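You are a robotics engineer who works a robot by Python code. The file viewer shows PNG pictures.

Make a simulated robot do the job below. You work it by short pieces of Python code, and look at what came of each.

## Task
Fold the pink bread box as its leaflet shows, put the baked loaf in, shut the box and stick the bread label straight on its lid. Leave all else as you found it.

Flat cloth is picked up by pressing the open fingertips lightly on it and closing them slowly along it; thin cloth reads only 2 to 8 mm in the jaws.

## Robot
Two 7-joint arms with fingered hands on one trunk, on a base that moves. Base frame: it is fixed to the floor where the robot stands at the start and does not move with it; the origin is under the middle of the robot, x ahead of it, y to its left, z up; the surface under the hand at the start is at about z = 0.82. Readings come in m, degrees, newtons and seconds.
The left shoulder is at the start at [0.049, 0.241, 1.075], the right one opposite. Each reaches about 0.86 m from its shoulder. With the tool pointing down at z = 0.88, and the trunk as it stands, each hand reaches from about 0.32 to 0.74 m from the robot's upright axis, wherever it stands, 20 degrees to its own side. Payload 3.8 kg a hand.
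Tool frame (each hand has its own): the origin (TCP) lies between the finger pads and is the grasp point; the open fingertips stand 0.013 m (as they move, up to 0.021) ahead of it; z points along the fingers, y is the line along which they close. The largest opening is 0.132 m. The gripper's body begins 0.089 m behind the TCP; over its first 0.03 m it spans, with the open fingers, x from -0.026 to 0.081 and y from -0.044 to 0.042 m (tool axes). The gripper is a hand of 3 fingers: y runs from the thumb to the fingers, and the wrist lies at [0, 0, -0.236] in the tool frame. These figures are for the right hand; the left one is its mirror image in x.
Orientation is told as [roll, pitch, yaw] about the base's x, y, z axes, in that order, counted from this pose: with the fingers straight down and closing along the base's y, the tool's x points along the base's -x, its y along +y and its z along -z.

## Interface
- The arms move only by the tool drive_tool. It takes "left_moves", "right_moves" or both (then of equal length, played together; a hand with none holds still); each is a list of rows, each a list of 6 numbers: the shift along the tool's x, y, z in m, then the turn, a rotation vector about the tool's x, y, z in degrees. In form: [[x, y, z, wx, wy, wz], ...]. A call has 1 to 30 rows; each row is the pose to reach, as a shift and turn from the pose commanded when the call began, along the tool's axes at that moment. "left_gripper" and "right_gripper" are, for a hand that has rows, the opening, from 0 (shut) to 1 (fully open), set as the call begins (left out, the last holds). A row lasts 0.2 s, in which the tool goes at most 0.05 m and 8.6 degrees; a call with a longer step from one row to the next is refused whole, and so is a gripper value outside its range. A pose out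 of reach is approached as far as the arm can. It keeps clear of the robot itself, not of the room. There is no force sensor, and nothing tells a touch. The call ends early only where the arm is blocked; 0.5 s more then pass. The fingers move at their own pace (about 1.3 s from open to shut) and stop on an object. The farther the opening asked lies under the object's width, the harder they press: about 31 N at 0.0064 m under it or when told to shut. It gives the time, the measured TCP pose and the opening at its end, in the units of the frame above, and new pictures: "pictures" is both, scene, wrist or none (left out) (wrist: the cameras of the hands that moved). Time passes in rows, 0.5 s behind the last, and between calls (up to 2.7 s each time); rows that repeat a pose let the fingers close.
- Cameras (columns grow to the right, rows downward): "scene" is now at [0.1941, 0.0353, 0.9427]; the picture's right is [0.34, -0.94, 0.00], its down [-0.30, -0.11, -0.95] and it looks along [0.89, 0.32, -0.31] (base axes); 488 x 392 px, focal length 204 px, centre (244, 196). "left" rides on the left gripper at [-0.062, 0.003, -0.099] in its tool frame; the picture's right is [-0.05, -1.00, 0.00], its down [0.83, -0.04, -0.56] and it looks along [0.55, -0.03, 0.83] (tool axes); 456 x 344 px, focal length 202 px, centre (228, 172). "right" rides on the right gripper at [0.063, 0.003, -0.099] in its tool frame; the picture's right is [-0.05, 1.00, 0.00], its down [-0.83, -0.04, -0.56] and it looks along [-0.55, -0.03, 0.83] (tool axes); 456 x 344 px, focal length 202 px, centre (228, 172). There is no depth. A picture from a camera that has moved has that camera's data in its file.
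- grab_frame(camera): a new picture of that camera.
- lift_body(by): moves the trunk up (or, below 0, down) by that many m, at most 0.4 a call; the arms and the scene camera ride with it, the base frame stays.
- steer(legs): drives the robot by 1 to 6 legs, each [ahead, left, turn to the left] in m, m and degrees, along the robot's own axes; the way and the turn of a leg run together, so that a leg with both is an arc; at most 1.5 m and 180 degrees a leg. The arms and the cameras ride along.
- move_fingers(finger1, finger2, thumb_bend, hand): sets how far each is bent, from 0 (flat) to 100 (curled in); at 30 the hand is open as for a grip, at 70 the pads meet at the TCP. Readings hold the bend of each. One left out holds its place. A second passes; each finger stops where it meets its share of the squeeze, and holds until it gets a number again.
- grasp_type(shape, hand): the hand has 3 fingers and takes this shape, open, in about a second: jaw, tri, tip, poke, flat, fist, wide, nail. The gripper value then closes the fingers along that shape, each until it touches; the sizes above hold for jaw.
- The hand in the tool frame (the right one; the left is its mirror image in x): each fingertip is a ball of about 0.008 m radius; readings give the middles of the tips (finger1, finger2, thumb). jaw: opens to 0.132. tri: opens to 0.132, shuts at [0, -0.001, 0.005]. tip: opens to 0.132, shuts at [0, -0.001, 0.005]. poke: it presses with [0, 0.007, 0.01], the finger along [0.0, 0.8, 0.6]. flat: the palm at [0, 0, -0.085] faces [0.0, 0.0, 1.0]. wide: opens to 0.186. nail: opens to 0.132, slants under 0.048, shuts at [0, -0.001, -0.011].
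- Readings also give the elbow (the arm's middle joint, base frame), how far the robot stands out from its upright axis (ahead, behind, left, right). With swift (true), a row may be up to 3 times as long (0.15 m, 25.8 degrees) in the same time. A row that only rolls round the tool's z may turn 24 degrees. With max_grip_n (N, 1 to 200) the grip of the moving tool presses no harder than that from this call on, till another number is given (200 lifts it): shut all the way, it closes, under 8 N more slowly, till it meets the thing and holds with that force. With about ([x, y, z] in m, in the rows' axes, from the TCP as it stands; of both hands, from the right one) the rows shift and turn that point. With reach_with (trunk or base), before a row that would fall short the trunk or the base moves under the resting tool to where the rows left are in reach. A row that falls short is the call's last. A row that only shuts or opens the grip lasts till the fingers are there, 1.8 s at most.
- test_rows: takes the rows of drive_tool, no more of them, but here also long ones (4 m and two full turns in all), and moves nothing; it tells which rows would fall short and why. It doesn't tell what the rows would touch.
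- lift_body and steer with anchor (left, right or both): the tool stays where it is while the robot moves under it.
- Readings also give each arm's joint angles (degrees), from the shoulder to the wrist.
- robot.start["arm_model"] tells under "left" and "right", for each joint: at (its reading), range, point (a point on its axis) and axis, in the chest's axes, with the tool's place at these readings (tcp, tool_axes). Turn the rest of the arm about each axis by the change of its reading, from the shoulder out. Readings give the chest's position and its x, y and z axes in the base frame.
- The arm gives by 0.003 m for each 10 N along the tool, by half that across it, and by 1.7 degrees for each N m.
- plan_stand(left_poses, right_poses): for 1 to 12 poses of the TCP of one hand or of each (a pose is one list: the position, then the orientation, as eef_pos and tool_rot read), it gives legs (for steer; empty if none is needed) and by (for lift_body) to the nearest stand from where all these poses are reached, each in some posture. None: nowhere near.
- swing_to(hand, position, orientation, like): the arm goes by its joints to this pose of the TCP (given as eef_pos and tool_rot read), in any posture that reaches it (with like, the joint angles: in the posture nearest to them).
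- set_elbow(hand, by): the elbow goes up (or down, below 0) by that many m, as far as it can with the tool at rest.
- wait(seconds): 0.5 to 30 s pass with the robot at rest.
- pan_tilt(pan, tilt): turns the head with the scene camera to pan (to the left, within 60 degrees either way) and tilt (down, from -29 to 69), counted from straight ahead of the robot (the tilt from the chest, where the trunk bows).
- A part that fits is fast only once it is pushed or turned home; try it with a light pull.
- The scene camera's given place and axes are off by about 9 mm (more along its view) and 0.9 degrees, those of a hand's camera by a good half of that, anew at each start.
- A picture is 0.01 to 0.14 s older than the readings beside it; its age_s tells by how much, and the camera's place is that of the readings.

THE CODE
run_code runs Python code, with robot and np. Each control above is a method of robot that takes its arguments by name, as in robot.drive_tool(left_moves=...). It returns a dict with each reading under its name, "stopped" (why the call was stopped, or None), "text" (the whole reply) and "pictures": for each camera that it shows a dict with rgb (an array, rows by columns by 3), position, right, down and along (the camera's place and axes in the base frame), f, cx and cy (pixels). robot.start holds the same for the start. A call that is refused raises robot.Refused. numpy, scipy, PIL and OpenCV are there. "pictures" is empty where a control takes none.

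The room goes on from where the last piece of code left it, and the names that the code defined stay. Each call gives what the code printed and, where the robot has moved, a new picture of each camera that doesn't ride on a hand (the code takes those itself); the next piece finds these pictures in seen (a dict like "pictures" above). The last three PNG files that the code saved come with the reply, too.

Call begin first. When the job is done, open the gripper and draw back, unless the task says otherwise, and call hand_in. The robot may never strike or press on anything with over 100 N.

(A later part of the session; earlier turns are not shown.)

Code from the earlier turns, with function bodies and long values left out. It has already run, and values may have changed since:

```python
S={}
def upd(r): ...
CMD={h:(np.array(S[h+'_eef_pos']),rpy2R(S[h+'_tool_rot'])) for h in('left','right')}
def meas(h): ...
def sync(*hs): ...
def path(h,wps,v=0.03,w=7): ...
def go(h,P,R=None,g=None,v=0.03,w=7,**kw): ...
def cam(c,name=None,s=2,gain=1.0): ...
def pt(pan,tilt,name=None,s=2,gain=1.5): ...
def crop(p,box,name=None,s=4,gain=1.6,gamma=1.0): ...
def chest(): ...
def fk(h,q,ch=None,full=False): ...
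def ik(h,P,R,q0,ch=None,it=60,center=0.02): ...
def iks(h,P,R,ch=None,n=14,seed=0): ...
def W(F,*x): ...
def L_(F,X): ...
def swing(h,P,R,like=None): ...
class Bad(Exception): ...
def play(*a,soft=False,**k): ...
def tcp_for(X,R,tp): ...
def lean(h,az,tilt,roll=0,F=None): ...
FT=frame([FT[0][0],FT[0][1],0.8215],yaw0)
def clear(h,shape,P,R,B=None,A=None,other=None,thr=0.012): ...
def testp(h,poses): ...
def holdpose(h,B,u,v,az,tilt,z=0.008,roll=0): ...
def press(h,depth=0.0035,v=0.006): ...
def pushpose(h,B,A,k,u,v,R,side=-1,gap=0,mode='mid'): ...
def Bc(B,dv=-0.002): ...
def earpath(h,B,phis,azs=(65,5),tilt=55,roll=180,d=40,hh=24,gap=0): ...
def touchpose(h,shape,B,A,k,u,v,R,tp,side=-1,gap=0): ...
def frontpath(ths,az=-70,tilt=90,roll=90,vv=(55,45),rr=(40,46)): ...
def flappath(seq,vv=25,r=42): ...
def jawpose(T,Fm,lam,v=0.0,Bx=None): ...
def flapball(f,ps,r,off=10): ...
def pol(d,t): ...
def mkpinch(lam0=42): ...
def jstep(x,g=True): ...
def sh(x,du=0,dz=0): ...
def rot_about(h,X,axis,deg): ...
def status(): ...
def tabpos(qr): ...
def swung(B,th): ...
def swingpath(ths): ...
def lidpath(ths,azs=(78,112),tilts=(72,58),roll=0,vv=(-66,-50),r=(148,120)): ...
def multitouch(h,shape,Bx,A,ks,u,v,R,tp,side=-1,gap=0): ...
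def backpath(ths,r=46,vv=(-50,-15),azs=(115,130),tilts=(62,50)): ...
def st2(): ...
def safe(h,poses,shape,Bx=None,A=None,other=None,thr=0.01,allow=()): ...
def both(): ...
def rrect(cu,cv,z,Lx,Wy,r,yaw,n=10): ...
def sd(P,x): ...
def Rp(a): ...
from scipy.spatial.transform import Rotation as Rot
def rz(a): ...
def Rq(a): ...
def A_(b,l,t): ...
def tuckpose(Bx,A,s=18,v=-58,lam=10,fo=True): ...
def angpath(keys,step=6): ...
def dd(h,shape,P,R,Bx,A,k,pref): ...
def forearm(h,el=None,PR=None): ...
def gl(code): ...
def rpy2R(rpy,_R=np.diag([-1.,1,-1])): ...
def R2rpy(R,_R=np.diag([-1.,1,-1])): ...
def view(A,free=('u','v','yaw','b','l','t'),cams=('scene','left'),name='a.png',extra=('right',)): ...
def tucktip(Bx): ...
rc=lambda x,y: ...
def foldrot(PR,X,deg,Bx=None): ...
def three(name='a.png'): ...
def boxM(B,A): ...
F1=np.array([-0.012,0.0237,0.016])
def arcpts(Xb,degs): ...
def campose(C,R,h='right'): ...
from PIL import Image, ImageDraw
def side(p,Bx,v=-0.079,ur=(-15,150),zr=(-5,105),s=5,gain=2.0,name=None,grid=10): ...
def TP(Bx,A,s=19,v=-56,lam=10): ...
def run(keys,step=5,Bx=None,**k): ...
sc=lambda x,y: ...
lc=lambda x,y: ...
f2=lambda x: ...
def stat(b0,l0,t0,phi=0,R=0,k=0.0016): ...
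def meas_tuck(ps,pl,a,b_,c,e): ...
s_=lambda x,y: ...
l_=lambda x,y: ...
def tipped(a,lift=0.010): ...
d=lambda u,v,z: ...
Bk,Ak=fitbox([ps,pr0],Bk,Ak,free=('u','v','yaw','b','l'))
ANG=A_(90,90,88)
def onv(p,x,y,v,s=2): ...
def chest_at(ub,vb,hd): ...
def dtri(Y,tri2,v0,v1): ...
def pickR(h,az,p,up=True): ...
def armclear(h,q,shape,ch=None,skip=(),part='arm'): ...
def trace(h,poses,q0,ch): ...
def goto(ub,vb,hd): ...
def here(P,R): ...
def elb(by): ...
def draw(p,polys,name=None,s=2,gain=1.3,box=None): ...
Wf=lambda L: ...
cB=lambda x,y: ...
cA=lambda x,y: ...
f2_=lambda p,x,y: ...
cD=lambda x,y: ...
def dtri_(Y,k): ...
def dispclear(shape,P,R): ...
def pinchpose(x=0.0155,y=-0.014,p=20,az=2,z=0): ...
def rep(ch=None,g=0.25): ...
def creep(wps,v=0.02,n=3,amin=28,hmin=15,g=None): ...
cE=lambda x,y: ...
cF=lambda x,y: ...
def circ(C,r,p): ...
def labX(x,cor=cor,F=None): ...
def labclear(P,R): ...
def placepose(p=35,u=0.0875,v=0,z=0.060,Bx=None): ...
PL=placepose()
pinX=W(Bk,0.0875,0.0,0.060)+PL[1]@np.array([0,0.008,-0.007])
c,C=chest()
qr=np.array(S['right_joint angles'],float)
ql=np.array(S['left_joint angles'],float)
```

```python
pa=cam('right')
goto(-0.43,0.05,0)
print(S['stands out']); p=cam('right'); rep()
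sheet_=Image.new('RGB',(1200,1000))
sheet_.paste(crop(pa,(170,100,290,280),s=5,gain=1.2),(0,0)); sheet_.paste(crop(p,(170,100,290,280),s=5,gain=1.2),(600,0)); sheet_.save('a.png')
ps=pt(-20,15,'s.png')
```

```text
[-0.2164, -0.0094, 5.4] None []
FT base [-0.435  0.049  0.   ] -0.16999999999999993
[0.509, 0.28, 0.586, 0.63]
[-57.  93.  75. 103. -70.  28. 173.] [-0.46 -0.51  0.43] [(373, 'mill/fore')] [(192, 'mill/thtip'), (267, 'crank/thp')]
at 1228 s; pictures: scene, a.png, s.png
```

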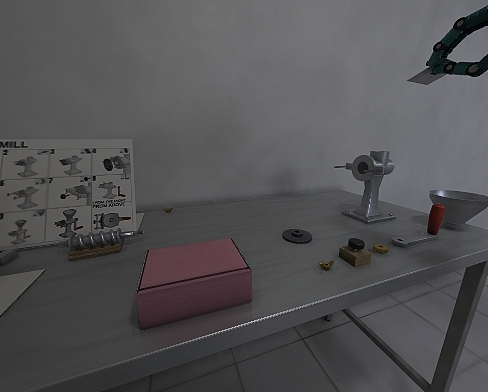

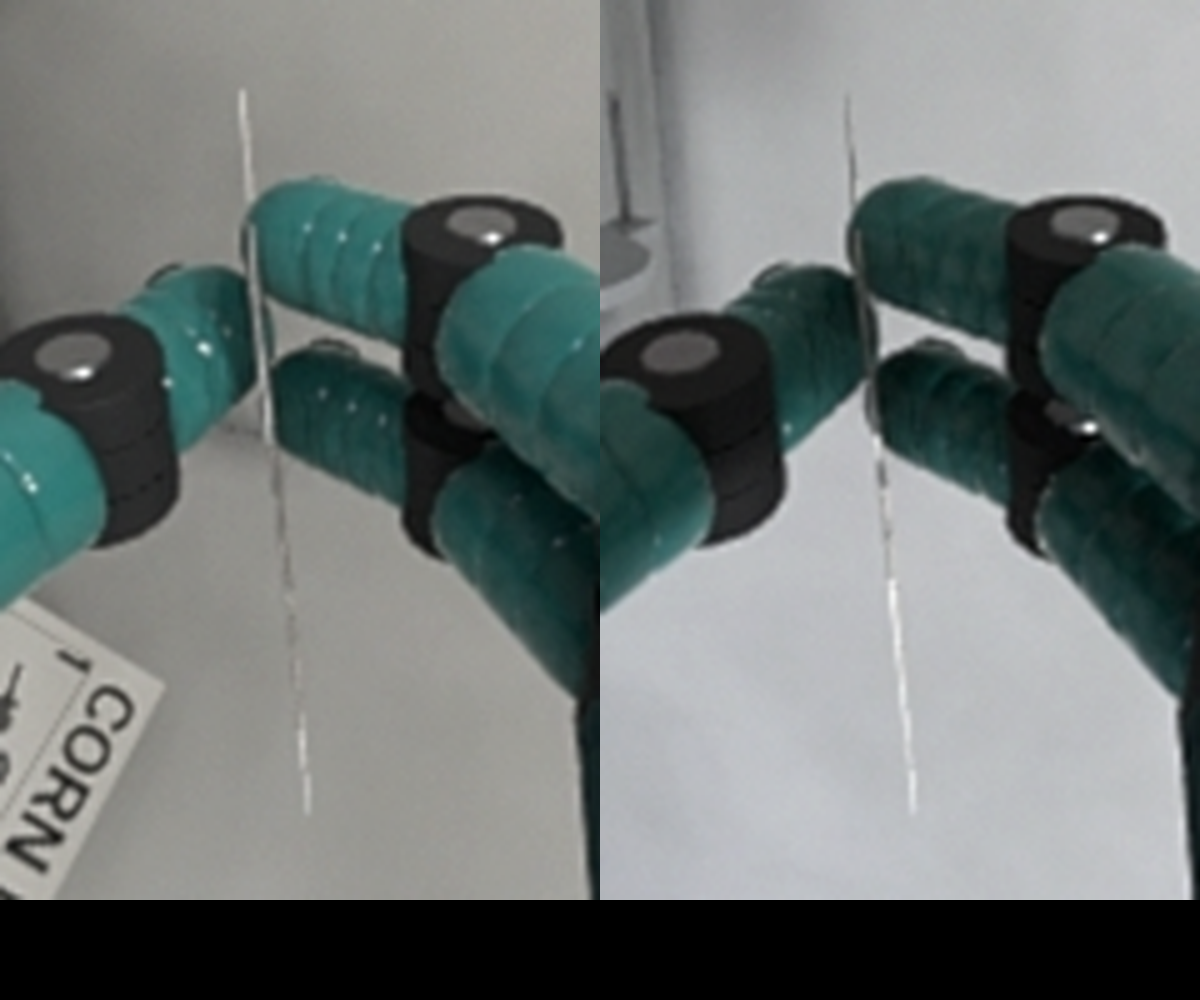

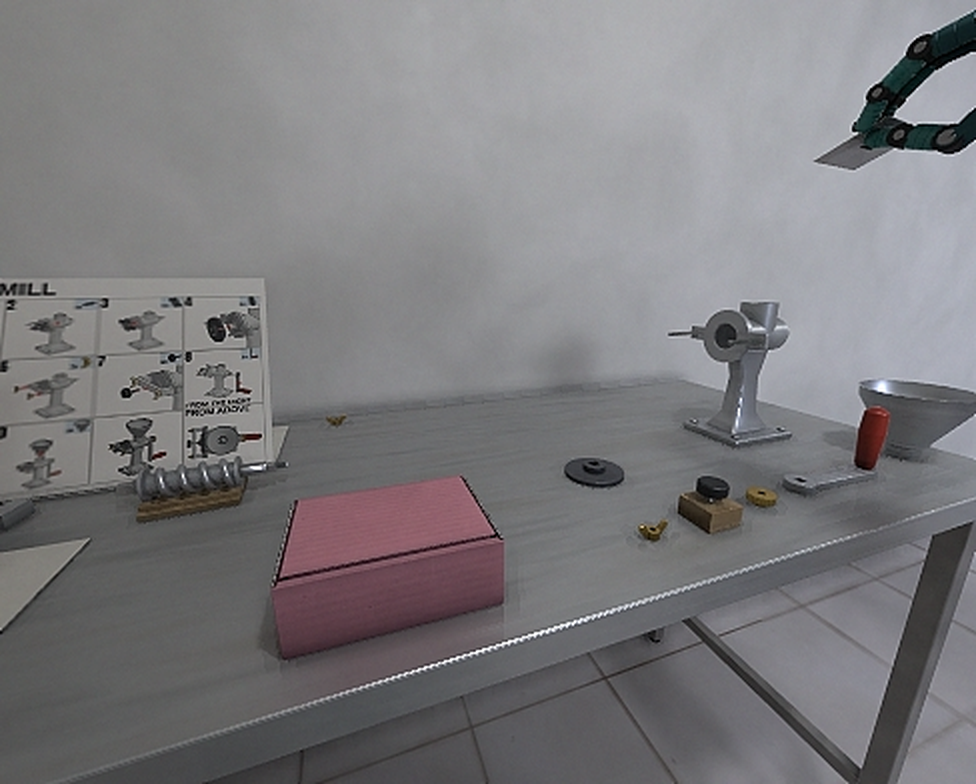

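```python
HOV=(PL[0]+np.array([0,0,0.10]),PL[1])
qr=np.array(S['right_joint angles'],float)
sol=iks('right',*HOV); 
for q,m,el in sol: print(q.round(0),round(m),L_(FT,el).round(2))
qt=ik('right',*HOV,[55,40,-50,111,5,-82,65])[0]; print(qt)
for t in np.linspace(0,1,9):
    q=qr+(qt-qr)*t; P,R,pts,_=fk('right',q,None,True); print(L_(FT,P).round(2),(FT[1].T@R)[:,2].round(2),(FT[1].T@R)[:,1].round(2),L_(FT,pts[3]).round(2),armclear('right',q,0.0,part='all')[0])
pp=path('right',[(W(FT,0.05,-0.3,0.33),pickR('right',0,28,True)),HOV],v=0.03,w=5)
print(testp('right',pp))
for (P,R),(q,e,el) in list(zip(pp,trace('right',pp,qr,None)))[::2]: print(L_(FT,P).round(2),q.round(0),round(e*1000,1),L_(FT,el).round(2))
Rl=lean('left',-90,42,roll=15); PlH=tcp_for(W(FT,0.125,0.13,0.19),Rl,F1)
pl=path('left',[(PlH,Rl)],v=0.03,w=6); print(testp('left',pl)); print(R2rpy(meas('left')[1]))
for (P,R),(q,e,el) in list(zip(pl,trace('left',pl,S['left_joint angles'],None))): print(L_(FT,P).round(2),q.round(0),round(e*1000,1),L_(FT,el).round(2),armclear('left',q,0.3,part='all')[0])
```

```text
[ 116.   39. -102.  120. -138.   82.  -60.] 24 [-0.09 -0.23  0.46]
[ 97.  39. -81. 120.  34. -95. 104.] 20 [-0.08 -0.26  0.37]
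[  46.   -4.  -26.  118.  -23. -104.   29.] 11 [-0.22 -0.12  0.09]
[  45.   -6.  -25.  118.  156.  103. -153.] 8 [-0.22 -0.11  0.09]
[ 90.8357  38.3032 -75.2729 120.0889  30.3568 -98.1867  98.7931]
[ 0.06 -0.47  0.39] [ 0.93  0.14 -0.35] [0.34 0.05 0.94] [-0.46 -0.51  0.43] (203, 'mill/thtip')
[ 0.06 -0.48  0.41] [ 0.99  0.16 -0.04] [ 0.07 -0.18  0.98] [-0.47 -0.51  0.37] (215, 'mill/thtip')
[ 0.07 -0.5   0.41] [0.98 0.06 0.2 ] [-0.16 -0.43  0.89] [-0.45 -0.51  0.31] (195, 'mill/thp')
[ 0.11 -0.49  0.37] [ 0.95 -0.1   0.28] [-0.28 -0.64  0.72] [-0.41 -0.5   0.26] (159, 'mill/f2tip')
[ 0.16 -0.42  0.32] [ 0.97 -0.18  0.18] [-0.25 -0.79  0.56] [-0.34 -0.48  0.22] (139, 'mill/f2m')
[ 0.21 -0.3   0.27] [ 0.99 -0.11 -0.02] [-0.08 -0.86  0.51] [-0.26 -0.44  0.2 ] (186, 'block/pack')
[ 0.2  -0.14  0.24] [ 0.97  0.05 -0.26] [ 0.19 -0.79  0.58] [-0.18 -0.39  0.22] (190, 'block/fore')
[ 0.15 -0.02  0.21] [ 0.88  0.12 -0.47] [ 0.46 -0.51  0.73] [-0.12 -0.33  0.27] (190, 'table/thp')
[0.09 0.03 0.19] [ 0.82 -0.02 -0.57] [ 0.57 -0.01  0.82] [-0.08 -0.27  0.34] (171, 'table/thp')
right hand would fall short: row 1, 2, 3, 4, 5, 6, 7, 8, 9, 10, 11, 12, 13, 14, 15, 16, 17, 18, 19, 20 (row 1: joint 1, 7 at its end (1 is at the shoulder); short by 0.019 m and 2.0 degrees; another posture of the arm reaches the last pose; with reach_with the robot looks for a place from which the rows are in reach)
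[ 0.06 -0.45  0.38] [-64.  94.  80. 105. -66.  25. 170.] 9.5 [-0.46 -0.5   0.44]
[ 0.05 -0.4   0.36] [-64.  94.  78. 109. -65.  23. 170.] 27.0 [-0.45 -0.5   0.44]
[ 0.05 -0.35  0.35] [-64.  95.  75. 112. -64.  21. 170.] 44.4 [-0.45 -0.5   0.44]
[ 0.05 -0.3   0.33] [-64.  98.  72. 114. -62.  17. 170.] 61.3 [-0.43 -0.5   0.44]
[ 0.06 -0.25  0.31] [-64. 104.  67. 115. -60.  10. 170.] 72.3 [-0.4  -0.5   0.45]
[ 0.06 -0.19  0.28] [-33. 134.  49. 136.  41. -56. 105.] 0.1 [-0.28 -0.42  0.53]
[ 0.07 -0.14  0.26] [-44. 145.  59. 133.  41. -62. 112.] 0.1 [-0.23 -0.38  0.53]
[ 0.08 -0.08  0.24] [-64. 145.  80. 131.  40. -68. 104.] 25.7 [-0.2  -0.39  0.48]
[ 0.08 -0.03  0.21] [-64. 145.  79. 131.  40. -62. 104.] 66.4 [-0.2  -0.39  0.48]
[0.09 0.03 0.19] [-64. 145.  78. 130.  40. -57. 104.] 109.5 [-0.2  -0.39  0.48]
every row is in reach
[  42.1    0.  -164.4]
[-0.03  0.18  0.17] [ 49.  68. -28. 122. 100. -67. -28.] 0.0 [-0.23  0.56  0.27] (144, 'table/thtip')
[0.   0.17 0.17] [ 55.  66. -33. 115. 102. -67. -35.] 0.0 [-0.21  0.55  0.28] (143, 'panel/thp')
[0.03 0.17 0.18] [ 59.  63. -35. 108. 104. -70. -42.] 0.0 [-0.19  0.53  0.28] (119, 'panel/thp')
[0.06 0.17 0.18] [ 63.  60. -37. 100. 105. -72. -49.] 0.0 [-0.17  0.51  0.28] (96, 'panel/thp')
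[0.09 0.16 0.18] [ 67.  56. -39.  91. 106. -75. -56.] 0.0 [-0.15  0.49  0.29] (76, 'panel/thp')
[0.11 0.16 0.19] [ 71.  52. -41.  82. 106. -78. -63.] 0.0 [-0.14  0.47  0.29] (60, 'panel/thp')
[0.14 0.16 0.19] [ 76.  48. -42.  71. 107. -81. -71.] 0.0 [-0.12  0.45  0.3 ] (44, 'panel/palm')
at 1228 s; pictures: scene
```

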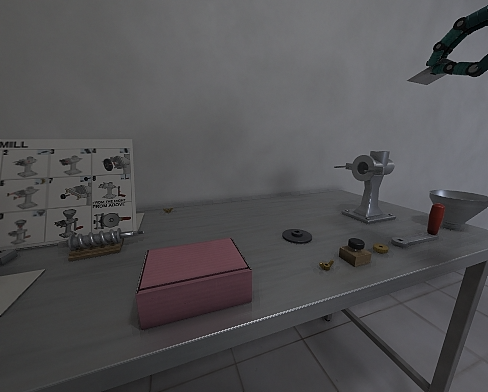

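```python
MID=(W(FT,0.10,-0.27,0.32),pickR('right',0,25,True))
for q0 in ([40,50,-30,111,0,-70,60],[70,50,-60,111,10,-80,80],[20,50,-10,111,0,-70,60]):
    qt,e,a,el=ik('right',*MID,q0); print(qt.round(0),e,L_(FT,el).round(2))
qt=ik('right',*MID,[70,50,-60,111,10,-80,80])[0]
for t in np.linspace(0,1,9):
    q=qr+(qt-qr)*t; P,R,pts,_=fk('right',q,None,True); print(L_(FT,P).round(2),(FT[1].T@R)[:,2].round(2),(FT[1].T@R)[:,1].round(2),L_(FT,pts[3]).round(2),armclear('right',q,0.0,part='all')[0],labclear(P,R)[0])
```

```text
[ 42.  86. -13. 132.  44. -67.  62.] 1.7181449003683686e-07 [-0.3  -0.5   0.35]
[ 56.  97. -33. 133.  44. -58.  73.] 1.862664400696289e-07 [-0.31 -0.5   0.41]
[ 41.  84. -10. 132.  44. -69.  60.] 1.7657002296629998e-07 [-0.29 -0.5   0.34]
[ 0.06 -0.47  0.39] [ 0.93  0.14 -0.35] [0.34 0.05 0.94] [-0.46 -0.51  0.43] (203, 'mill/thtip') (162, 'mill')
[ 0.08 -0.41  0.42] [ 0.94  0.3  -0.15] [ 0.16 -0.01  0.99] [-0.44 -0.51  0.41] (238, 'mill/thp') (202, 'mill')
[ 0.09 -0.37  0.44] [0.93 0.36 0.03] [ 0.01 -0.11  0.99] [-0.42 -0.51  0.39] (267, 'mill/thp') (248, 'mill')
[ 0.1  -0.34  0.46] [0.93 0.34 0.16] [-0.09 -0.21  0.97] [-0.4  -0.51  0.38] (291, 'mill/thp') (270, 'mill')
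[ 0.11 -0.33  0.46] [0.94 0.27 0.2 ] [-0.13 -0.27  0.95] [-0.38 -0.51  0.38] (296, 'mill/pack') (276, 'mill')
[ 0.12 -0.31  0.45] [0.97 0.19 0.15] [-0.09 -0.28  0.96] [-0.36 -0.51  0.38] (300, 'mill/pack') (269, 'mill')
[ 0.13 -0.3   0.42] [0.99 0.11 0.01] [ 0.02 -0.24  0.97] [-0.34 -0.51  0.39] (302, 'mill/thp') (255, 'mill')
[ 0.12 -0.28  0.37] [ 0.98  0.05 -0.19] [ 0.2  -0.15  0.97] [-0.32 -0.5   0.4 ] (290, 'block/thp') (235, 'mill')
[ 0.1  -0.27  0.32] [ 0.91 -0.   -0.42] [0.42 0.   0.91] [-0.31 -0.5   0.41] (252, 'block/thp') (221, 'mill')
at 1228 s; pictures: none, as the robot has not moved
```

```python
for q0 in ([50,55,-20,130,30,-85,40],[50,40,-20,130,20,-90,30],[70,55,-50,130,30,-85,70]):
    qt,e,a,el=ik('right',*MID,q0,center=0); print(qt.round(0),e,L_(FT,el).round(2))
qt=ik('right',*MID,[50,55,-20,130,30,-85,40],center=0)[0]
print(min(armclear('right',qr+(qt-qr)*t,0.0,part='all')[0] for t in np.linspace(0,1,15)))
swing('right',*MID,like=qt)
p=cam('right'); crop(p,(170,100,290,280),'a.png',s=5,gain=1.2)
```

```text
[ 38.  65.   2. 132.  41. -83.  45.] 3.259934107049955e-08 [-0.26 -0.46  0.25]
[ 40.  51.   8. 132.  36. -92.  34.] 2.0321120940837692e-07 [-0.24 -0.42  0.19]
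[ 52.  96. -28. 133.  44. -60.  71.] 6.224344959946518e-09 [-0.31 -0.5   0.4 ]
(203, 'mill/thtip')
Traceback (most recent call last):
  File "code206", line 6, in <module>
    swing('right',*MID,like=qt)
    ~~~~~^^^^^^^^^^^^^^^^^^^^^^
  File "code19", line 5, in swing
    r=upd(robot.swing_to(**a)); print(r['stopped'],extra_lines(r)); sync(h); brief([h]); return r
          ~~~~~~~~~~~~~~^^^^^
Refused: it found no way there; nothing moved
at 1228 s; pictures: scene
```

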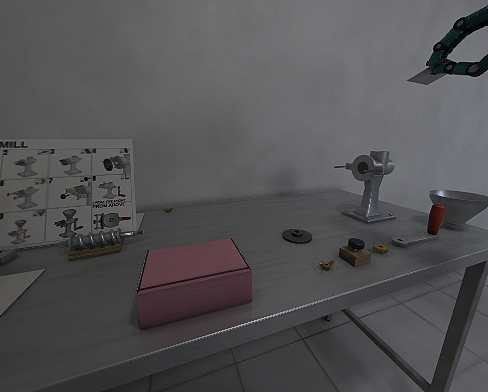

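```python
Pc,Rc=CMD['right']
for s in (-15,15):
    R2=Rc@Rot.from_euler('z',s,degrees=True).as_matrix(); print(s,ik('right',Pc,R2,qr,center=0)[:3],testp('right',path('right',[(Pc,R2)])))
```

```text
-15 (array([-55.0115,  92.8226,  74.4506, 103.4195, -70.5874,  28.623 , 158.5079]), np.float64(1.2976895038634259e-07), np.float64(4.212334451994635e-05)) every row is in reach
15 (array([-64.    ,  93.6857,  78.4511,  99.7222, -52.1054,  25.3573, 170.    ]), np.float64(0.009098472480331042), np.float64(3.0704887015324958)) right hand would fall short: row 2, 3, 4 (row 2: joint 1, 7 at its end (1 is at the shoulder); short by 0.002 m and 5.0 degrees; another posture of the arm reaches the last pose; with reach_with the robot looks for a place from which the rows are in reach)
at 1228 s; pictures: scene
```

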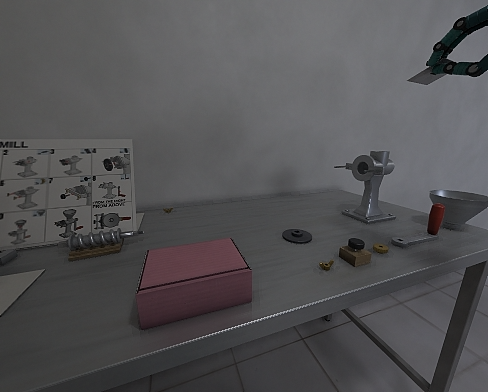

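```python
R2=Rc@Rot.from_euler('z',-15,degrees=True).as_matrix()
go('right',Pc,R2,w=5)
try:
    swing('right',*MID,like=qt)
except robot.Refused as e: print('refused',e)
p=cam('right'); crop(p,(170,100,290,280),'a.png',s=5,gain=1.2)
```

```text
right [0.3239, -0.4813, 1.2112] [68.8, -13.9, -70.4] gap 0.0 err [-1.1 -1.5  0.2] elb [-0.1817, -0.5629, 1.2371] q [-51.3, 92.3, 72.4, 103.6, -72.3, 30.2, 159.6]
refused it found no way there; nothing moved
at 1229 s; pictures: scene, a.png
```

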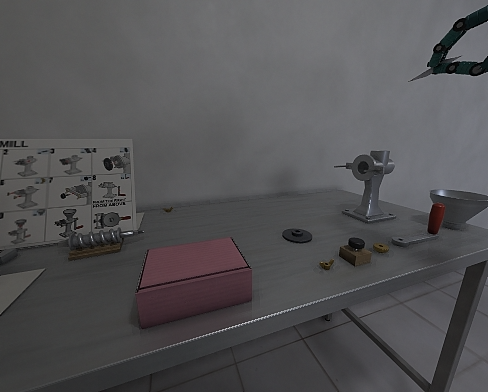

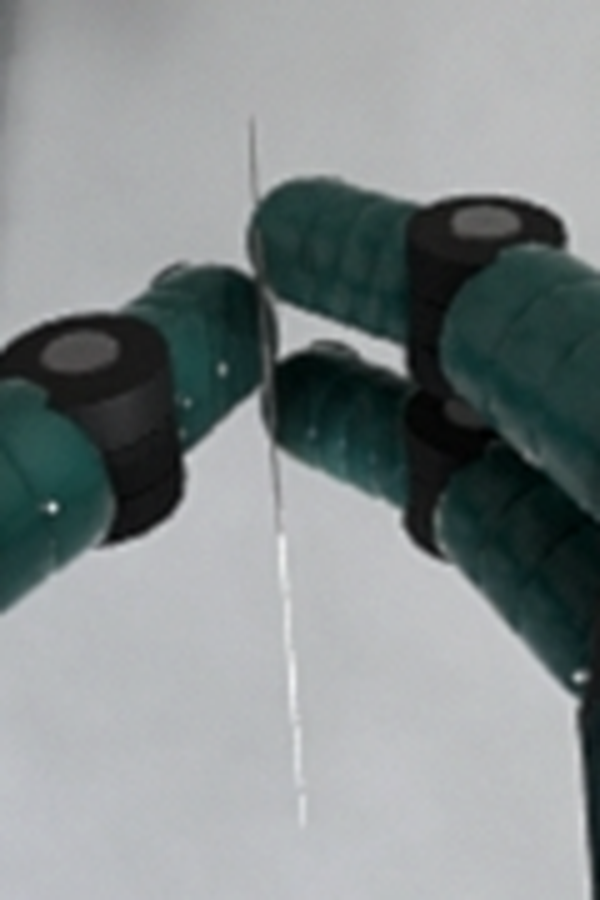

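```python
play(Rr=[CMD['right']]*3,rg=0.0,max_grip_n=14)
p=cam('right'); crop(p,(170,100,290,280),'a.png',s=5,gain=1.2); print(S['right_fingertips'],S['right_bend'])
def selfmotion(h,q,P,R,n=30,step=8,sign=-1):
    q=np.array(q,float); out=[]; last=None
    for i in range(n):
        p_,r,pts,ax=fk(h,q,None,True); J=np.vstack([np.cross(ax,p_-pts).T,ax.T]); nv=np.linalg.svd(J)[2][-1]
        if last is None:
            dz=(fk(h,q+nv,None,True)[2][3]-pts[3])[2]; nv*=np.sign(dz)*sign
        elif nv@last<0: nv=-nv
        last=nv; q,e,a,el=ik(h,P,R,q+nv*step,center=0); out.append((q.copy(),e,el))
    return out
for q,e,el in selfmotion('right',S['right_joint angles'],*CMD['right'],n=20,step=12): print(q.round(0),round(e*1000,1),L_(FT,el).round(2))
```

```text
right [0.324, -0.4813, 1.2114] [68.8, -13.8, -70.4] gap 0.0 err [-1.  -1.5  0.4] elb [-0.1817, -0.5629, 1.2371] q [-51.3, 92.3, 72.4, 103.6, -72.2, 30.2, 159.7]
[[0.0125, 0.0056, 0.004], [-0.0121, 0.006, 0.0039], [0.0004, -0.0063, 0.0024]] [71.0, 71.0, 71.0]
[-42.  91.  67. 104. -76.  33. 162.] 0.0 [-0.45 -0.51  0.4 ]
[-33.  90.  61. 104. -79.  37. 163.] 0.0 [-0.45 -0.51  0.38]
[-24.  88.  56. 104. -83.  41. 164.] 0.0 [-0.44 -0.52  0.36]
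[-15.  85.  52. 105. -86.  46. 165.] 0.0 [-0.43 -0.52  0.34]
[ -7.  81.  48. 105. -90.  52. 165.] 0.0 [-0.42 -0.52  0.32]
[  2.  77.  46. 106. -94.  58. 165.] 0.0 [-0.4  -0.51  0.29]
[  9.  73.  45. 106. -98.  65. 164.] 0.0 [-0.38 -0.51  0.27]
[  17.   68.   45.  106. -102.   72.  163.] 0.0 [-0.35 -0.5   0.24]
[  23.   63.   45.  107. -106.   79.  161.] 0.0 [-0.33 -0.48  0.22]
[  30.   59.   47.  107. -111.   86.  159.] 0.0 [-0.3  -0.47  0.21]
[  36.   54.   49.  107. -115.   93.  156.] 0.0 [-0.27 -0.45  0.2 ]
[  42.   49.   51.  107. -120.  100.  152.] 0.0 [-0.24 -0.43  0.19]
[  48.   45.   54.  108. -126.  106.  148.] 0.0 [-0.21 -0.41  0.19]
[  53.   41.   57.  108. -132.  111.  144.] 0.0 [-0.18 -0.38  0.2 ]
[  55.   40.   58.  108. -133.  113.  142.] 0.0 [-0.18 -0.38  0.2 ]
[  55.   40.   57.  108. -133.  113.  142.] 0.0 [-0.18 -0.38  0.2 ]
[  55.   40.   57.  108. -133.  113.  142.] 0.0 [-0.18 -0.38  0.2 ]
[  55.   40.   57.  108. -133.  113.  142.] 0.0 [-0.18 -0.38  0.2 ]
[  55.   40.   57.  108. -133.  113.  142.] 0.0 [-0.18 -0.38  0.2 ]
[  55.   40.   57.  108. -133.  113.  142.] 0.0 [-0.18 -0.38  0.2 ]
at 1230 s; pictures: scene, a.png
```

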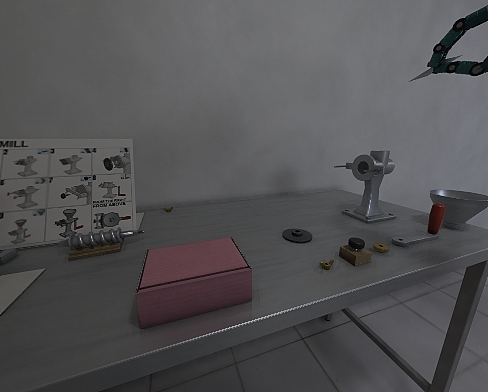

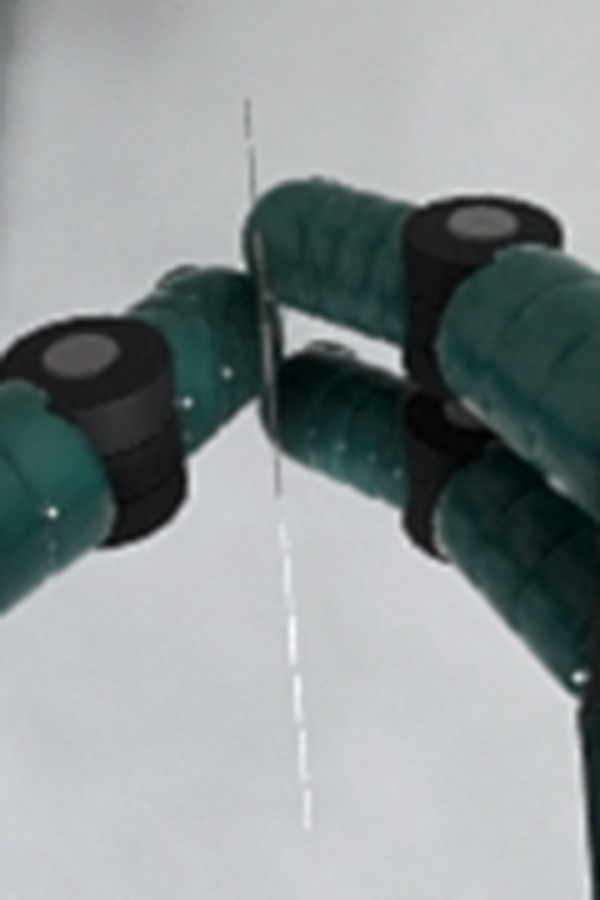

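```python
qr=np.array(S['right_joint angles'],float)
QS=[qr,np.array([-25,86,45,106,-62,-10,135.]),np.array([10,76,10,114,-30,-42,95.]),np.array([45,60,-25,120,5,-75,68.])]
for a,b in zip(QS,QS[1:]):
  for t in np.linspace(0,1,4)[1:]:
    q=a+(b-a)*t; P,R,pts,_=fk('right',q,None,True); print(q.round(0),L_(FT,P).round(2),(FT[1].T@R)[:,2].round(2),(FT[1].T@R)[:,1].round(2),L_(FT,pts[3]).round(2),armclear('right',q,0.0,part='all')[0],labclear(P,R)[0])
```

```text
[-43.  90.  63. 104. -69.  17. 151.] [ 0.07 -0.47  0.42] [ 0.98  0.16 -0.12] [0.07 0.3  0.95] [-0.46 -0.51  0.39] (217, 'mill/thp') (215, 'mill')
[-34.  88.  54. 105. -65.   3. 143.] [ 0.08 -0.48  0.45] [0.99 0.12 0.11] [-0.14  0.3   0.94] [-0.45 -0.51  0.37] (226, 'mill/thp') (253, 'mill')
[-25.  86.  45. 106. -62. -10. 135.] [ 0.07 -0.5   0.48] [0.95 0.05 0.32] [-0.32  0.3   0.9 ] [-0.44 -0.52  0.35] (235, 'mill/thp') (278, 'mill')
[-13.  83.  33. 109. -51. -21. 122.] [ 0.08 -0.5   0.47] [ 0.9  -0.05  0.43] [-0.41  0.24  0.88] [-0.43 -0.52  0.32] (225, 'mill/thp') (273, 'mill')
[ -2.  79.  22. 111. -41. -31. 108.] [ 0.09 -0.5   0.45] [ 0.87 -0.18  0.46] [-0.42  0.19  0.89] [-0.4  -0.51  0.29] (203, 'mill/thp') (252, 'mill')
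[ 10.  76.  10. 114. -30. -42.  95.] [ 0.12 -0.48  0.42] [ 0.87 -0.29  0.39] [-0.36  0.14  0.92] [-0.37 -0.5   0.27] (175, 'mill/thp') (216, 'mill')
[ 22.  71.  -2. 116. -18. -53.  86.] [ 0.15 -0.45  0.37] [ 0.9  -0.37  0.22] [-0.24 -0.02  0.97] [-0.33 -0.49  0.24] (153, 'mill/thp') (148, 'mill')
[ 33.  65. -13. 118.  -7. -64.  77.] [ 0.17 -0.37  0.31] [ 0.94 -0.34 -0.01] [-0.03 -0.12  0.99] [-0.28 -0.47  0.23] (178, 'mill/f2tip') (118, 'mill')
[ 45.  60. -25. 120.   5. -75.  68.] [ 0.18 -0.28  0.26] [ 0.94 -0.23 -0.24] [ 0.22 -0.1   0.97] [-0.23 -0.44  0.22] (186, 'block/thp') (192, 'mill')
at 1230 s; pictures: none, as the robot has not moved
```

```python
def hop(qt):
    P,R=fk('right',qt)
    try: swing('right',P,R,like=qt); return True
    except robot.Refused as e: print('refused',e); return False
q1_=np.array([-18,84,38,108,-56,-16,128.])
ok=hop(q1_)
p=cam('right'); crop(p,(170,100,290,280),'a.png',s=5,gain=1.2)
```

```text
refused it found no way there; nothing moved
at 1230 s; pictures: scene, a.png
```

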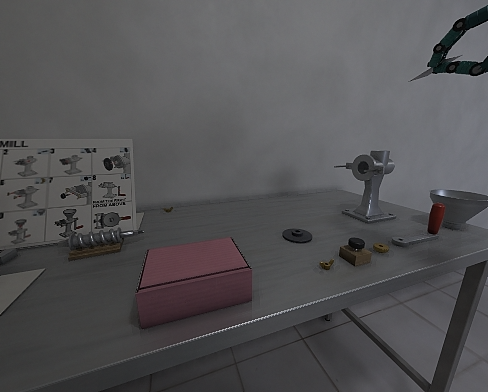

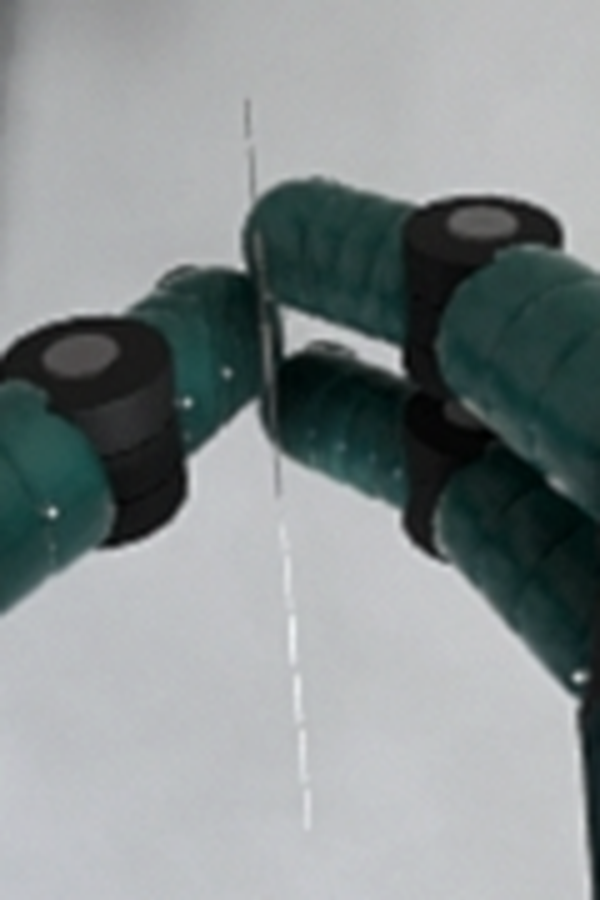

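```python
def qfollow(h,qt,n=None,**kw):
    q=np.array(S[h+'_joint angles'],float); qt=np.array(qt,float)
    n=n or int(np.ceil(np.abs(qt-q).max()/4))
    P0,R0_=fk(h,q); Pm,Rm=CMD[h]; dP=Pm-P0; dR=R0_.T@Rm
    ps=[]
    for t in np.arange(1,n+1)/n:
        qq=q+(qt-q)*t; P,R=fk(h,qq)
        if armclear(h,qq,0.0,part='all')[0][0]<60: raise Bad('clear')
        ps.append((P+dP,R@dR))
    t=testp(h,ps); print(t)
    if 'every' not in t: raise Bad('reach')
    return play(Rr=ps,**kw) if h=='right' else play(L=ps,**kw)
qfollow('right',[-48,91,68,104,-70,-22,152])
rep()
```

```text
every row is in reach
right [0.3104, -0.5142, 1.4006] [122.1, -15.2, -92.3] gap 0.0 err [-0.7  1.4  1. ] elb [-0.1761, -0.5699, 1.2018] q [-33.9, 88.9, 58.9, 104.4, -67.2, -17.4, 145.3]
[-34.  89.  59. 104. -67. -17. 145.] [-0.45 -0.51  0.38] [(365, 'mill/fore')] [(319, 'mill/thp'), (368, 'crank/wrist')]
at 1233 s; pictures: scene
```

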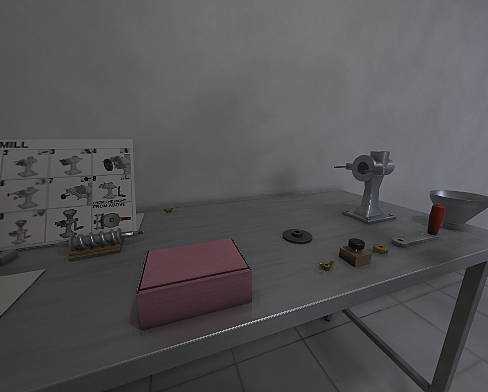

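```python
qfollow('right',[-15,83,36,108,-48,-35,118]); rep()
qfollow('right',[12,75,8,114,-26,-50,92]); rep()
p=cam('right'); crop(p,(170,100,290,280),'a.png',s=5,gain=1.2)
```

```text
every row is in reach
right [0.3197, -0.5638, 1.34] [125.1, -5.6, -106.5] gap 0.0 err [-0.2 -1.   0.4] elb [-0.166, -0.5686, 1.2103] q [-34.4, 92.2, 44.3, 106.7, -50.8, -44.4, 131.5]
[-34.  92.  44. 107. -51. -44. 132.] [-0.44 -0.51  0.39] [(301, 'crank/fore')] [(257, 'mill/thp'), (298, 'crank/wrist')]
every row is in reach
right [0.3811, -0.5081, 1.2327] [110.3, 3.1, -110.0] gap 0.0 err [ 0.5 -2.3 -0.6] elb [-0.0765, -0.5264, 1.2859] q [-34.3, 116.2, 25.3, 111.0, -24.4, -68.5, 137.4]
[-34. 116.  25. 111. -24. -68. 137.] [-0.34 -0.48  0.46] [(266, 'block/fore')] [(151, 'mill/thp'), (253, 'crank/thp')]
at 1238 s; pictures: scene, a.png
```

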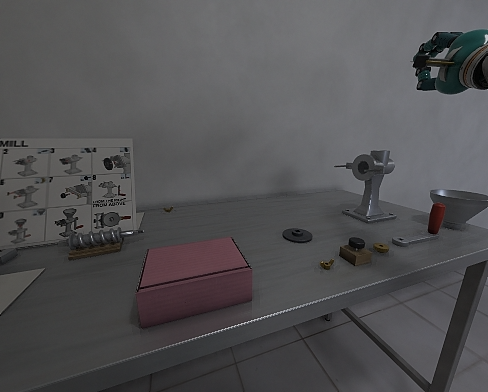

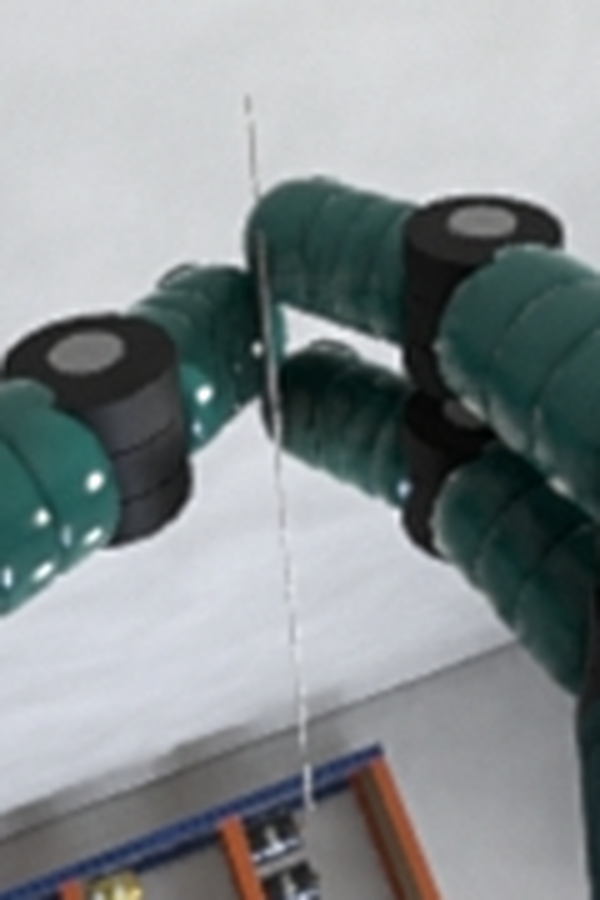

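```python
for q,e,el in selfmotion('right',S['right_joint angles'],*CMD['right'],n=12,step=12): print(q.round(0),round(e*1000,1),L_(FT,el).round(2))
elb(-0.2); rep(); print(L_(FT,meas('right')[0]))
```

```text
[-42. 115.  34. 111. -24. -68. 135.] 0.0 [-0.34 -0.49  0.46]
[-50. 114.  43. 110. -25. -67. 134.] 0.0 [-0.35 -0.49  0.45]
[-58. 114.  52. 110. -25. -67. 133.] 0.0 [-0.35 -0.49  0.45]
[-64. 114.  58. 110. -26. -67. 133.] 0.0 [-0.35 -0.49  0.45]
[-64. 114.  58. 110. -26. -67. 133.] 0.0 [-0.35 -0.49  0.45]
[-64. 114.  58. 110. -26. -67. 133.] 0.0 [-0.35 -0.49  0.45]
[-64. 114.  58. 110. -26. -67. 133.] 0.0 [-0.35 -0.49  0.45]
[-64. 114.  58. 110. -26. -67. 133.] 0.0 [-0.35 -0.49  0.45]
[-64. 114.  58. 110. -26. -67. 133.] 0.0 [-0.35 -0.49  0.45]
[-64. 114.  58. 110. -26. -67. 133.] 0.0 [-0.35 -0.49  0.45]
[-64. 114.  58. 110. -26. -67. 133.] 0.0 [-0.35 -0.49  0.45]
[-64. 114.  58. 110. -26. -67. 133.] 0.0 [-0.35 -0.49  0.45]
[-34. 115.  26. 111. -24. -68. 136.] [-0.35 -0.49  0.46] [(268, 'block/fore')] [(152, 'mill/thp'), (254, 'crank/thp')]
[ 0.1114 -0.5058  0.4116]
at 1239 s; pictures: scene
```

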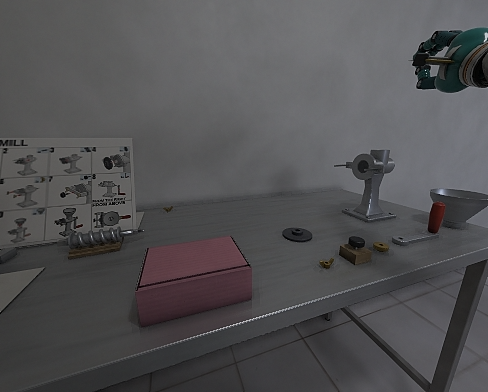

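```python
for q,e,el in selfmotion('right',S['right_joint angles'],*CMD['right'],n=12,step=14,sign=1): print(q.round(0),round(e*1000,1),L_(FT,el).round(3))
for q0 in ([-34.4, 92.2, 44.3, 106.7, -50.8, -44.4, 131.5],[-34,100,38,108,-41,-53,133]):
    print()
    for q,e,el in selfmotion('right',q0,*fk('right',q0),n=10,step=14,sign=-1): print(q.round(0),round(e*1000,1),L_(FT,el).round(3))
```

```text
[-26. 118.  16. 111. -24. -69. 139.] 0.0 [-0.339 -0.478  0.473]
[-20. 123.   7. 112. -22. -71. 144.] 0.0 [-0.33  -0.466  0.493]
[-18. 130.  -0. 112. -20. -74. 152.] 0.0 [-0.315 -0.444  0.519]
[-19. 138.  -5. 112. -17. -77. 161.] 0.0 [-0.295 -0.415  0.544]
[-21. 145.  -9. 112. -14. -78. 168.] 0.0 [-0.277 -0.388  0.56 ]
[-21. 145.  -9. 112. -14. -78. 168.] 0.0 [-0.277 -0.388  0.56 ]
[-21. 145.  -9. 112. -14. -78. 168.] 0.0 [-0.277 -0.388  0.56 ]
[-21. 145.  -9. 112. -14. -78. 168.] 0.0 [-0.277 -0.388  0.56 ]
[-21. 145.  -9. 112. -14. -78. 168.] 0.0 [-0.277 -0.388  0.56 ]
[-21. 145.  -9. 112. -14. -78. 168.] 0.0 [-0.277 -0.388  0.56 ]
[-21. 145.  -9. 112. -14. -78. 168.] 0.0 [-0.277 -0.388  0.56 ]
[-21. 145.  -9. 112. -14. -78. 168.] 0.0 [-0.277 -0.388  0.56 ]

[-24.  88.  39. 107. -50. -40. 126.] 0.0 [-0.435 -0.516  0.357]
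[-16.  83.  36. 108. -49. -35. 119.] 0.0 [-0.431 -0.515  0.325]
[ -8.  78.  35. 108. -46. -30. 110.] 0.0 [-0.424 -0.512  0.293]
[ -3.  73.  35. 108. -41. -26. 101.] 0.0 [-0.415 -0.507  0.265]
[  2.  69.  35. 109. -35. -23.  90.] 0.0 [-0.404 -0.5    0.242]
[  5.  66.  36. 109. -28. -20.  80.] 0.0 [-0.394 -0.493  0.223]
[  8.  63.  36. 109. -20. -19.  69.] 0.0 [-0.385 -0.486  0.209]
[ 11.  60.  37. 109. -12. -18.  58.] 0.0 [-0.375 -0.479  0.196]
[ 13.  58.  38. 109.  -4. -17.  48.] 0.0 [-0.366 -0.472  0.185]
[ 15.  56.  39. 109.   5. -17.  37.] 0.0 [-0.357 -0.464  0.175]

[-24.  97.  31. 109. -41. -50. 129.] 0.0 [-0.406 -0.512  0.391]
[-14.  92.  26. 109. -40. -47. 123.] 0.0 [-0.407 -0.516  0.363]
[ -7.  86.  24. 110. -39. -42. 115.] 0.0 [-0.405 -0.516  0.328]
[ -1.  80.  24. 110. -36. -37. 106.] 0.0 [-0.399 -0.512  0.292]
[  4.  74.  25. 110. -33. -33.  96.] 0.0 [-0.39  -0.505  0.26 ]
[  8.  68.  27. 111. -28. -30.  85.] 0.0 [-0.38  -0.495  0.232]
[ 12.  63.  28. 111. -22. -28.  74.] 0.0 [-0.368 -0.484  0.209]
[ 15.  59.  30. 111. -15. -26.  64.] 0.0 [-0.356 -0.473  0.19 ]
[ 17.  55.  32. 111.  -8. -25.  53.] 0.0 [-0.344 -0.461  0.173]
[ 20.  52.  33. 111.  -1. -25.  42.] 0.0 [-0.331 -0.448  0.159]
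at 1239 s; pictures: none, as the robot has not moved
```

```python
qfollow('right',[-34.4, 92.2, 44.3, 106.7, -50.8, -44.4, 131.5]); rep()
elb(-0.16); rep()
p=cam('right'); crop(p,(170,100,290,280),'a.png',s=5,gain=1.2)
```

```text
every row is in reach
right [0.3259, -0.5629, 1.3313] [124.1, -6.0, -106.4] gap 0.0 err [ 0.6 -0.2  0.7] elb [-0.164, -0.5673, 1.1936] q [-30.2, 90.6, 42.7, 106.9, -50.2, -42.2, 129.1]
[-30.  91.  43. 107. -50. -42. 129.] [-0.43 -0.51  0.37] [(294, 'crank/fore')] [(247, 'mill/thp'), (292, 'crank/wrist')]
[  6.  65.  36. 108. -26. -20.  77.] [-0.39 -0.49  0.22] [(294, 'crank/fore')] [(249, 'mill/thp'), (293, 'crank/wrist')]
at 1242 s; pictures: scene, a.png
```

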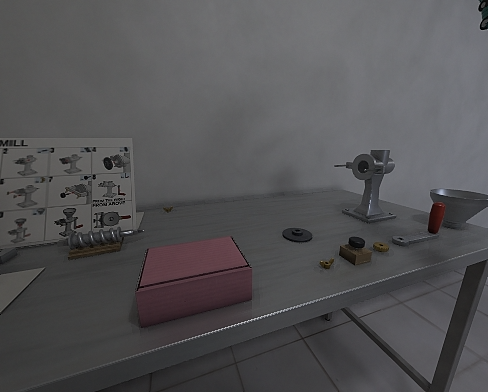

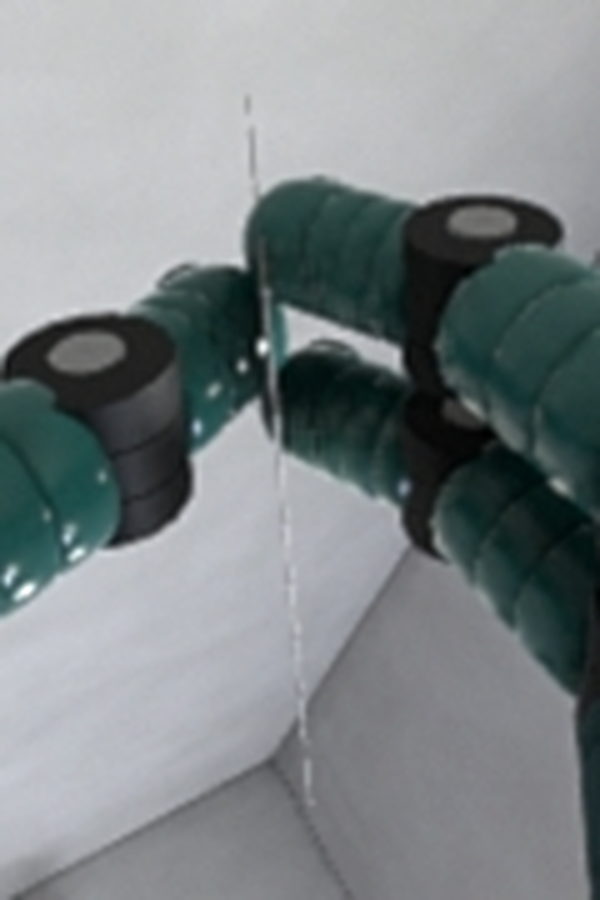

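```python
for qt in ([20,58,22,110,-18,-33,66],[36,50,4,112,-8,-48,58]):
    P,R=fk('right',qt); print(L_(FT,P).round(2),labclear(P,R))
    qfollow('right',qt); rep()
    if S['right_joint angles'][1]>75: break
print(L_(FT,meas('right')[0]))
```

```text
[ 0.11 -0.52  0.45] [(241, 'mill'), (346, 'crank')]
every row is in reach
right [0.3844, -0.5221, 1.2752] [115.8, 2.9, -106.7] gap 0.0 err [ 0.6 -0.7  0.3] elb [-0.0729, -0.5239, 1.0264] q [17.8, 62.8, 19.4, 109.7, -22.4, -34.9, 75.4]
[ 18.  63.  19. 110. -22. -35.  75.] [-0.34 -0.48  0.21] [(259, 'crank/fore')] [(178, 'mill/thp'), (267, 'crank/wrist')]
[ 0.19 -0.38  0.39] [(187, 'mill'), (313, 'crank')]
every row is in reach
right [0.4529, -0.379, 1.2165] [102.3, 9.0, -98.1] gap 0.0 err [0.8 0.5 0.4] elb [0.0067, -0.4871, 1.0256] q [36.1, 59.2, -2.5, 112.3, -9.8, -49.8, 70.1]
[ 36.  59.  -2. 112. -10. -50.  70.] [-0.26 -0.45  0.21] [(232, 'block/fore')] [(208, 'mill/thp'), (261, 'block/wrist')]
[ 0.1956 -0.3841  0.395 ]
at 1246 s; pictures: scene
```

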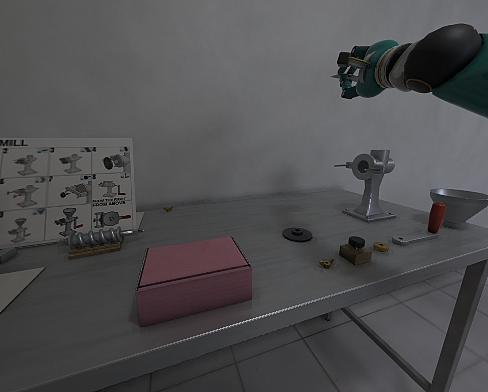

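```python
HOV=(PL[0]+np.array([0,0,0.08])+d(0,-0.05,0),PL[1])
pp=path('right',[(W(FT,0.15,-0.2,0.29),pickR('right',0,15,True)),HOV],v=0.025,w=5)
safe('right',pp,0.0,Bk,ANG,other=(0.3,*meas('left')),thr=0.03)
play(Rr=pp[:len(pp)//2]); rep()
play(Rr=pp[len(pp)//2:]); rep()
p=cam('right','a.png',s=2,gain=1.2); ps=pt(-10,18,'s.png')
```

```text
right [0.3881, -0.1993, 1.1118] [75.1, 0.1, -84.5] gap 0.0 err [-1.5  0.9  0.3] elb [0.0471, -0.464, 1.0471] q [47.0, 58.7, -20.8, 129.6, 15.0, -75.7, 57.5]
[ 47.  59. -21. 130.  15. -76.  58.] [-0.22 -0.43  0.22] [(233, 'block/fore')] [(226, 'nut/thp'), (231, 'block/thp')]
right [0.3077, -0.0284, 0.991] [55.1, 0.1, -85.6] gap 0.0 err [-2.8  2.   1.1] elb [0.1093, -0.3082, 0.9915] q [59.1, 29.8, -44.6, 125.5, 7.1, -106.4, 65.0]
[  59.   30.  -45.  126.    7. -106.   65.] [-0.14 -0.28  0.17] [(159, 'table/fore')] [(140, 'table/thtip'), (242, 'nut/thtip')]
at 1251 s; pictures: scene, a.png, s.png
```

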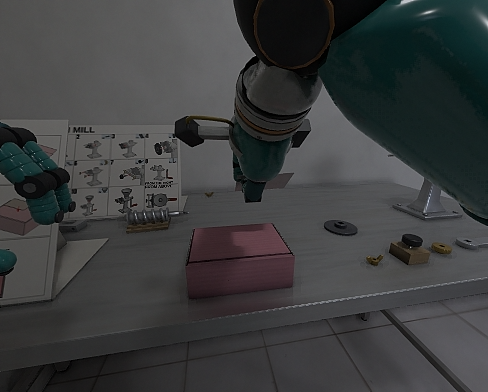

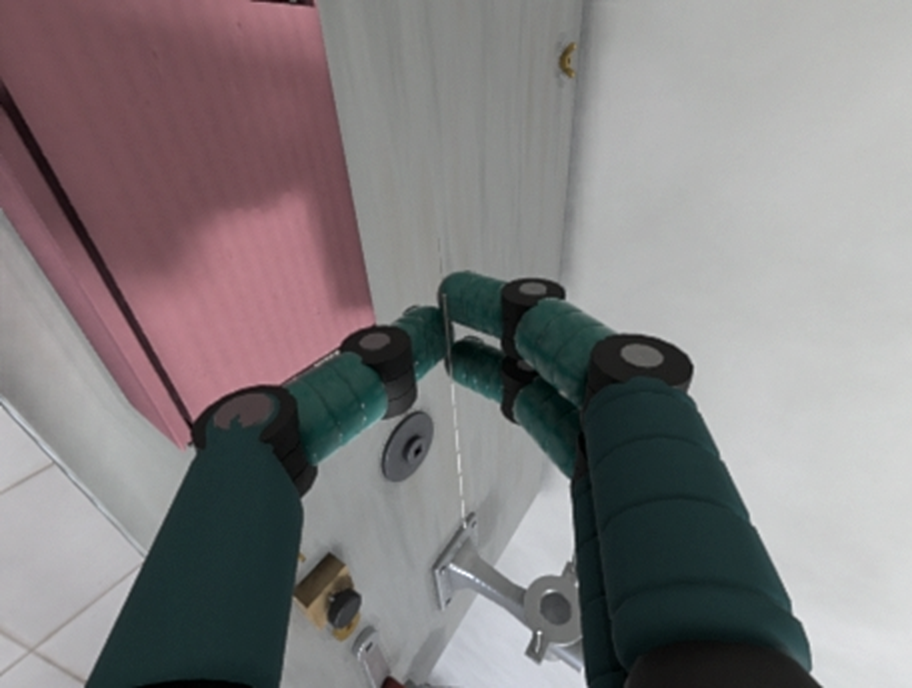

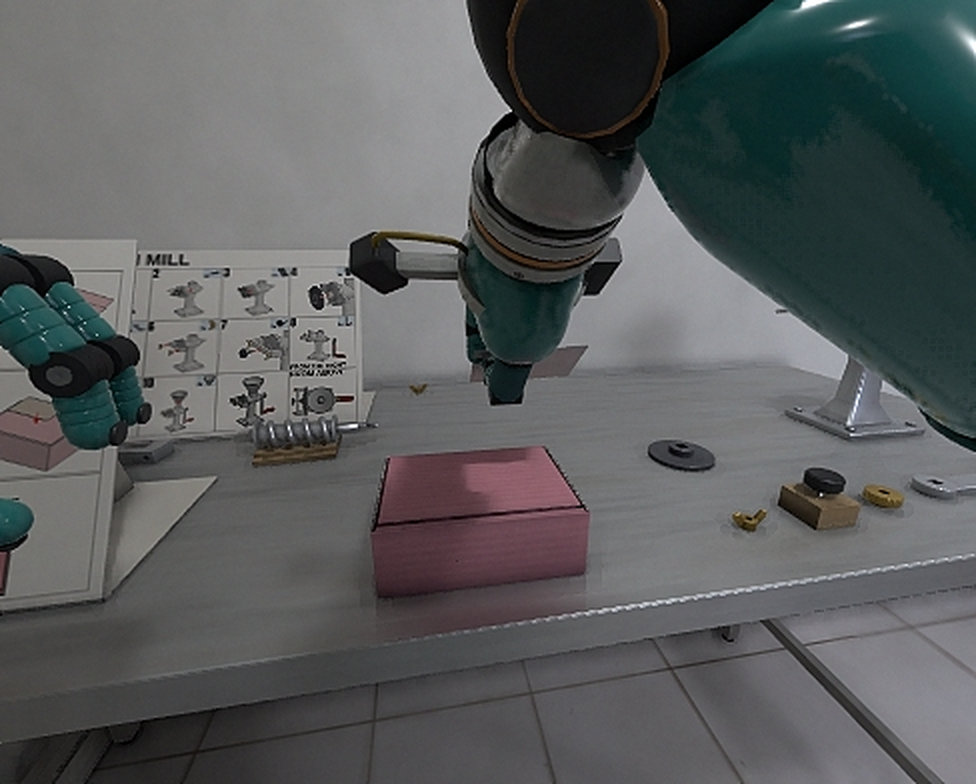

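```python
upd(robot.grasp_type(shape='flat',hand='left')); sync('left'); print(S['left_fingertips'])
RLp=lean('left',-92,42,roll=15)
PlH=tcp_for(W(Bk,0.095,0.085,0.15),RLp,F1)
pl=path('left',[(tcp_for(W(Bk,0.04,0.13,0.18),RLp,F1),RLp),(PlH,RLp)],v=0.025,w=6)
safe('left',pl,'flat',Bk,ANG,other=(0.0,*meas('right')),thr=0.025)
print(min(armclear('left',q,'flat',part='all')[0] for q,e,el in trace('left',pl,S['left_joint angles'],None)))
play(L=pl)
upd(robot.wait(seconds=0.7))
pl1=cam('left','a.png',s=3,gain=1.2)
```

```text
[[-0.0123, 0.0251, 0.0169], [0.0126, 0.0226, 0.0165], [0.0002, 0.0227, 0.0021]]
(37, 'panel/wrist')
left [0.3662, 0.1035, 0.973] [41.3, 9.9, 172.3] gap 0.0002 err [-0.2 -0.5  2.8] elb [0.0842, 0.3639, 1.0789] q [74.3, 35.9, -34.4, 64.8, 95.1, -83.7, -72.7]
at 1256 s; pictures: scene, a.png
```

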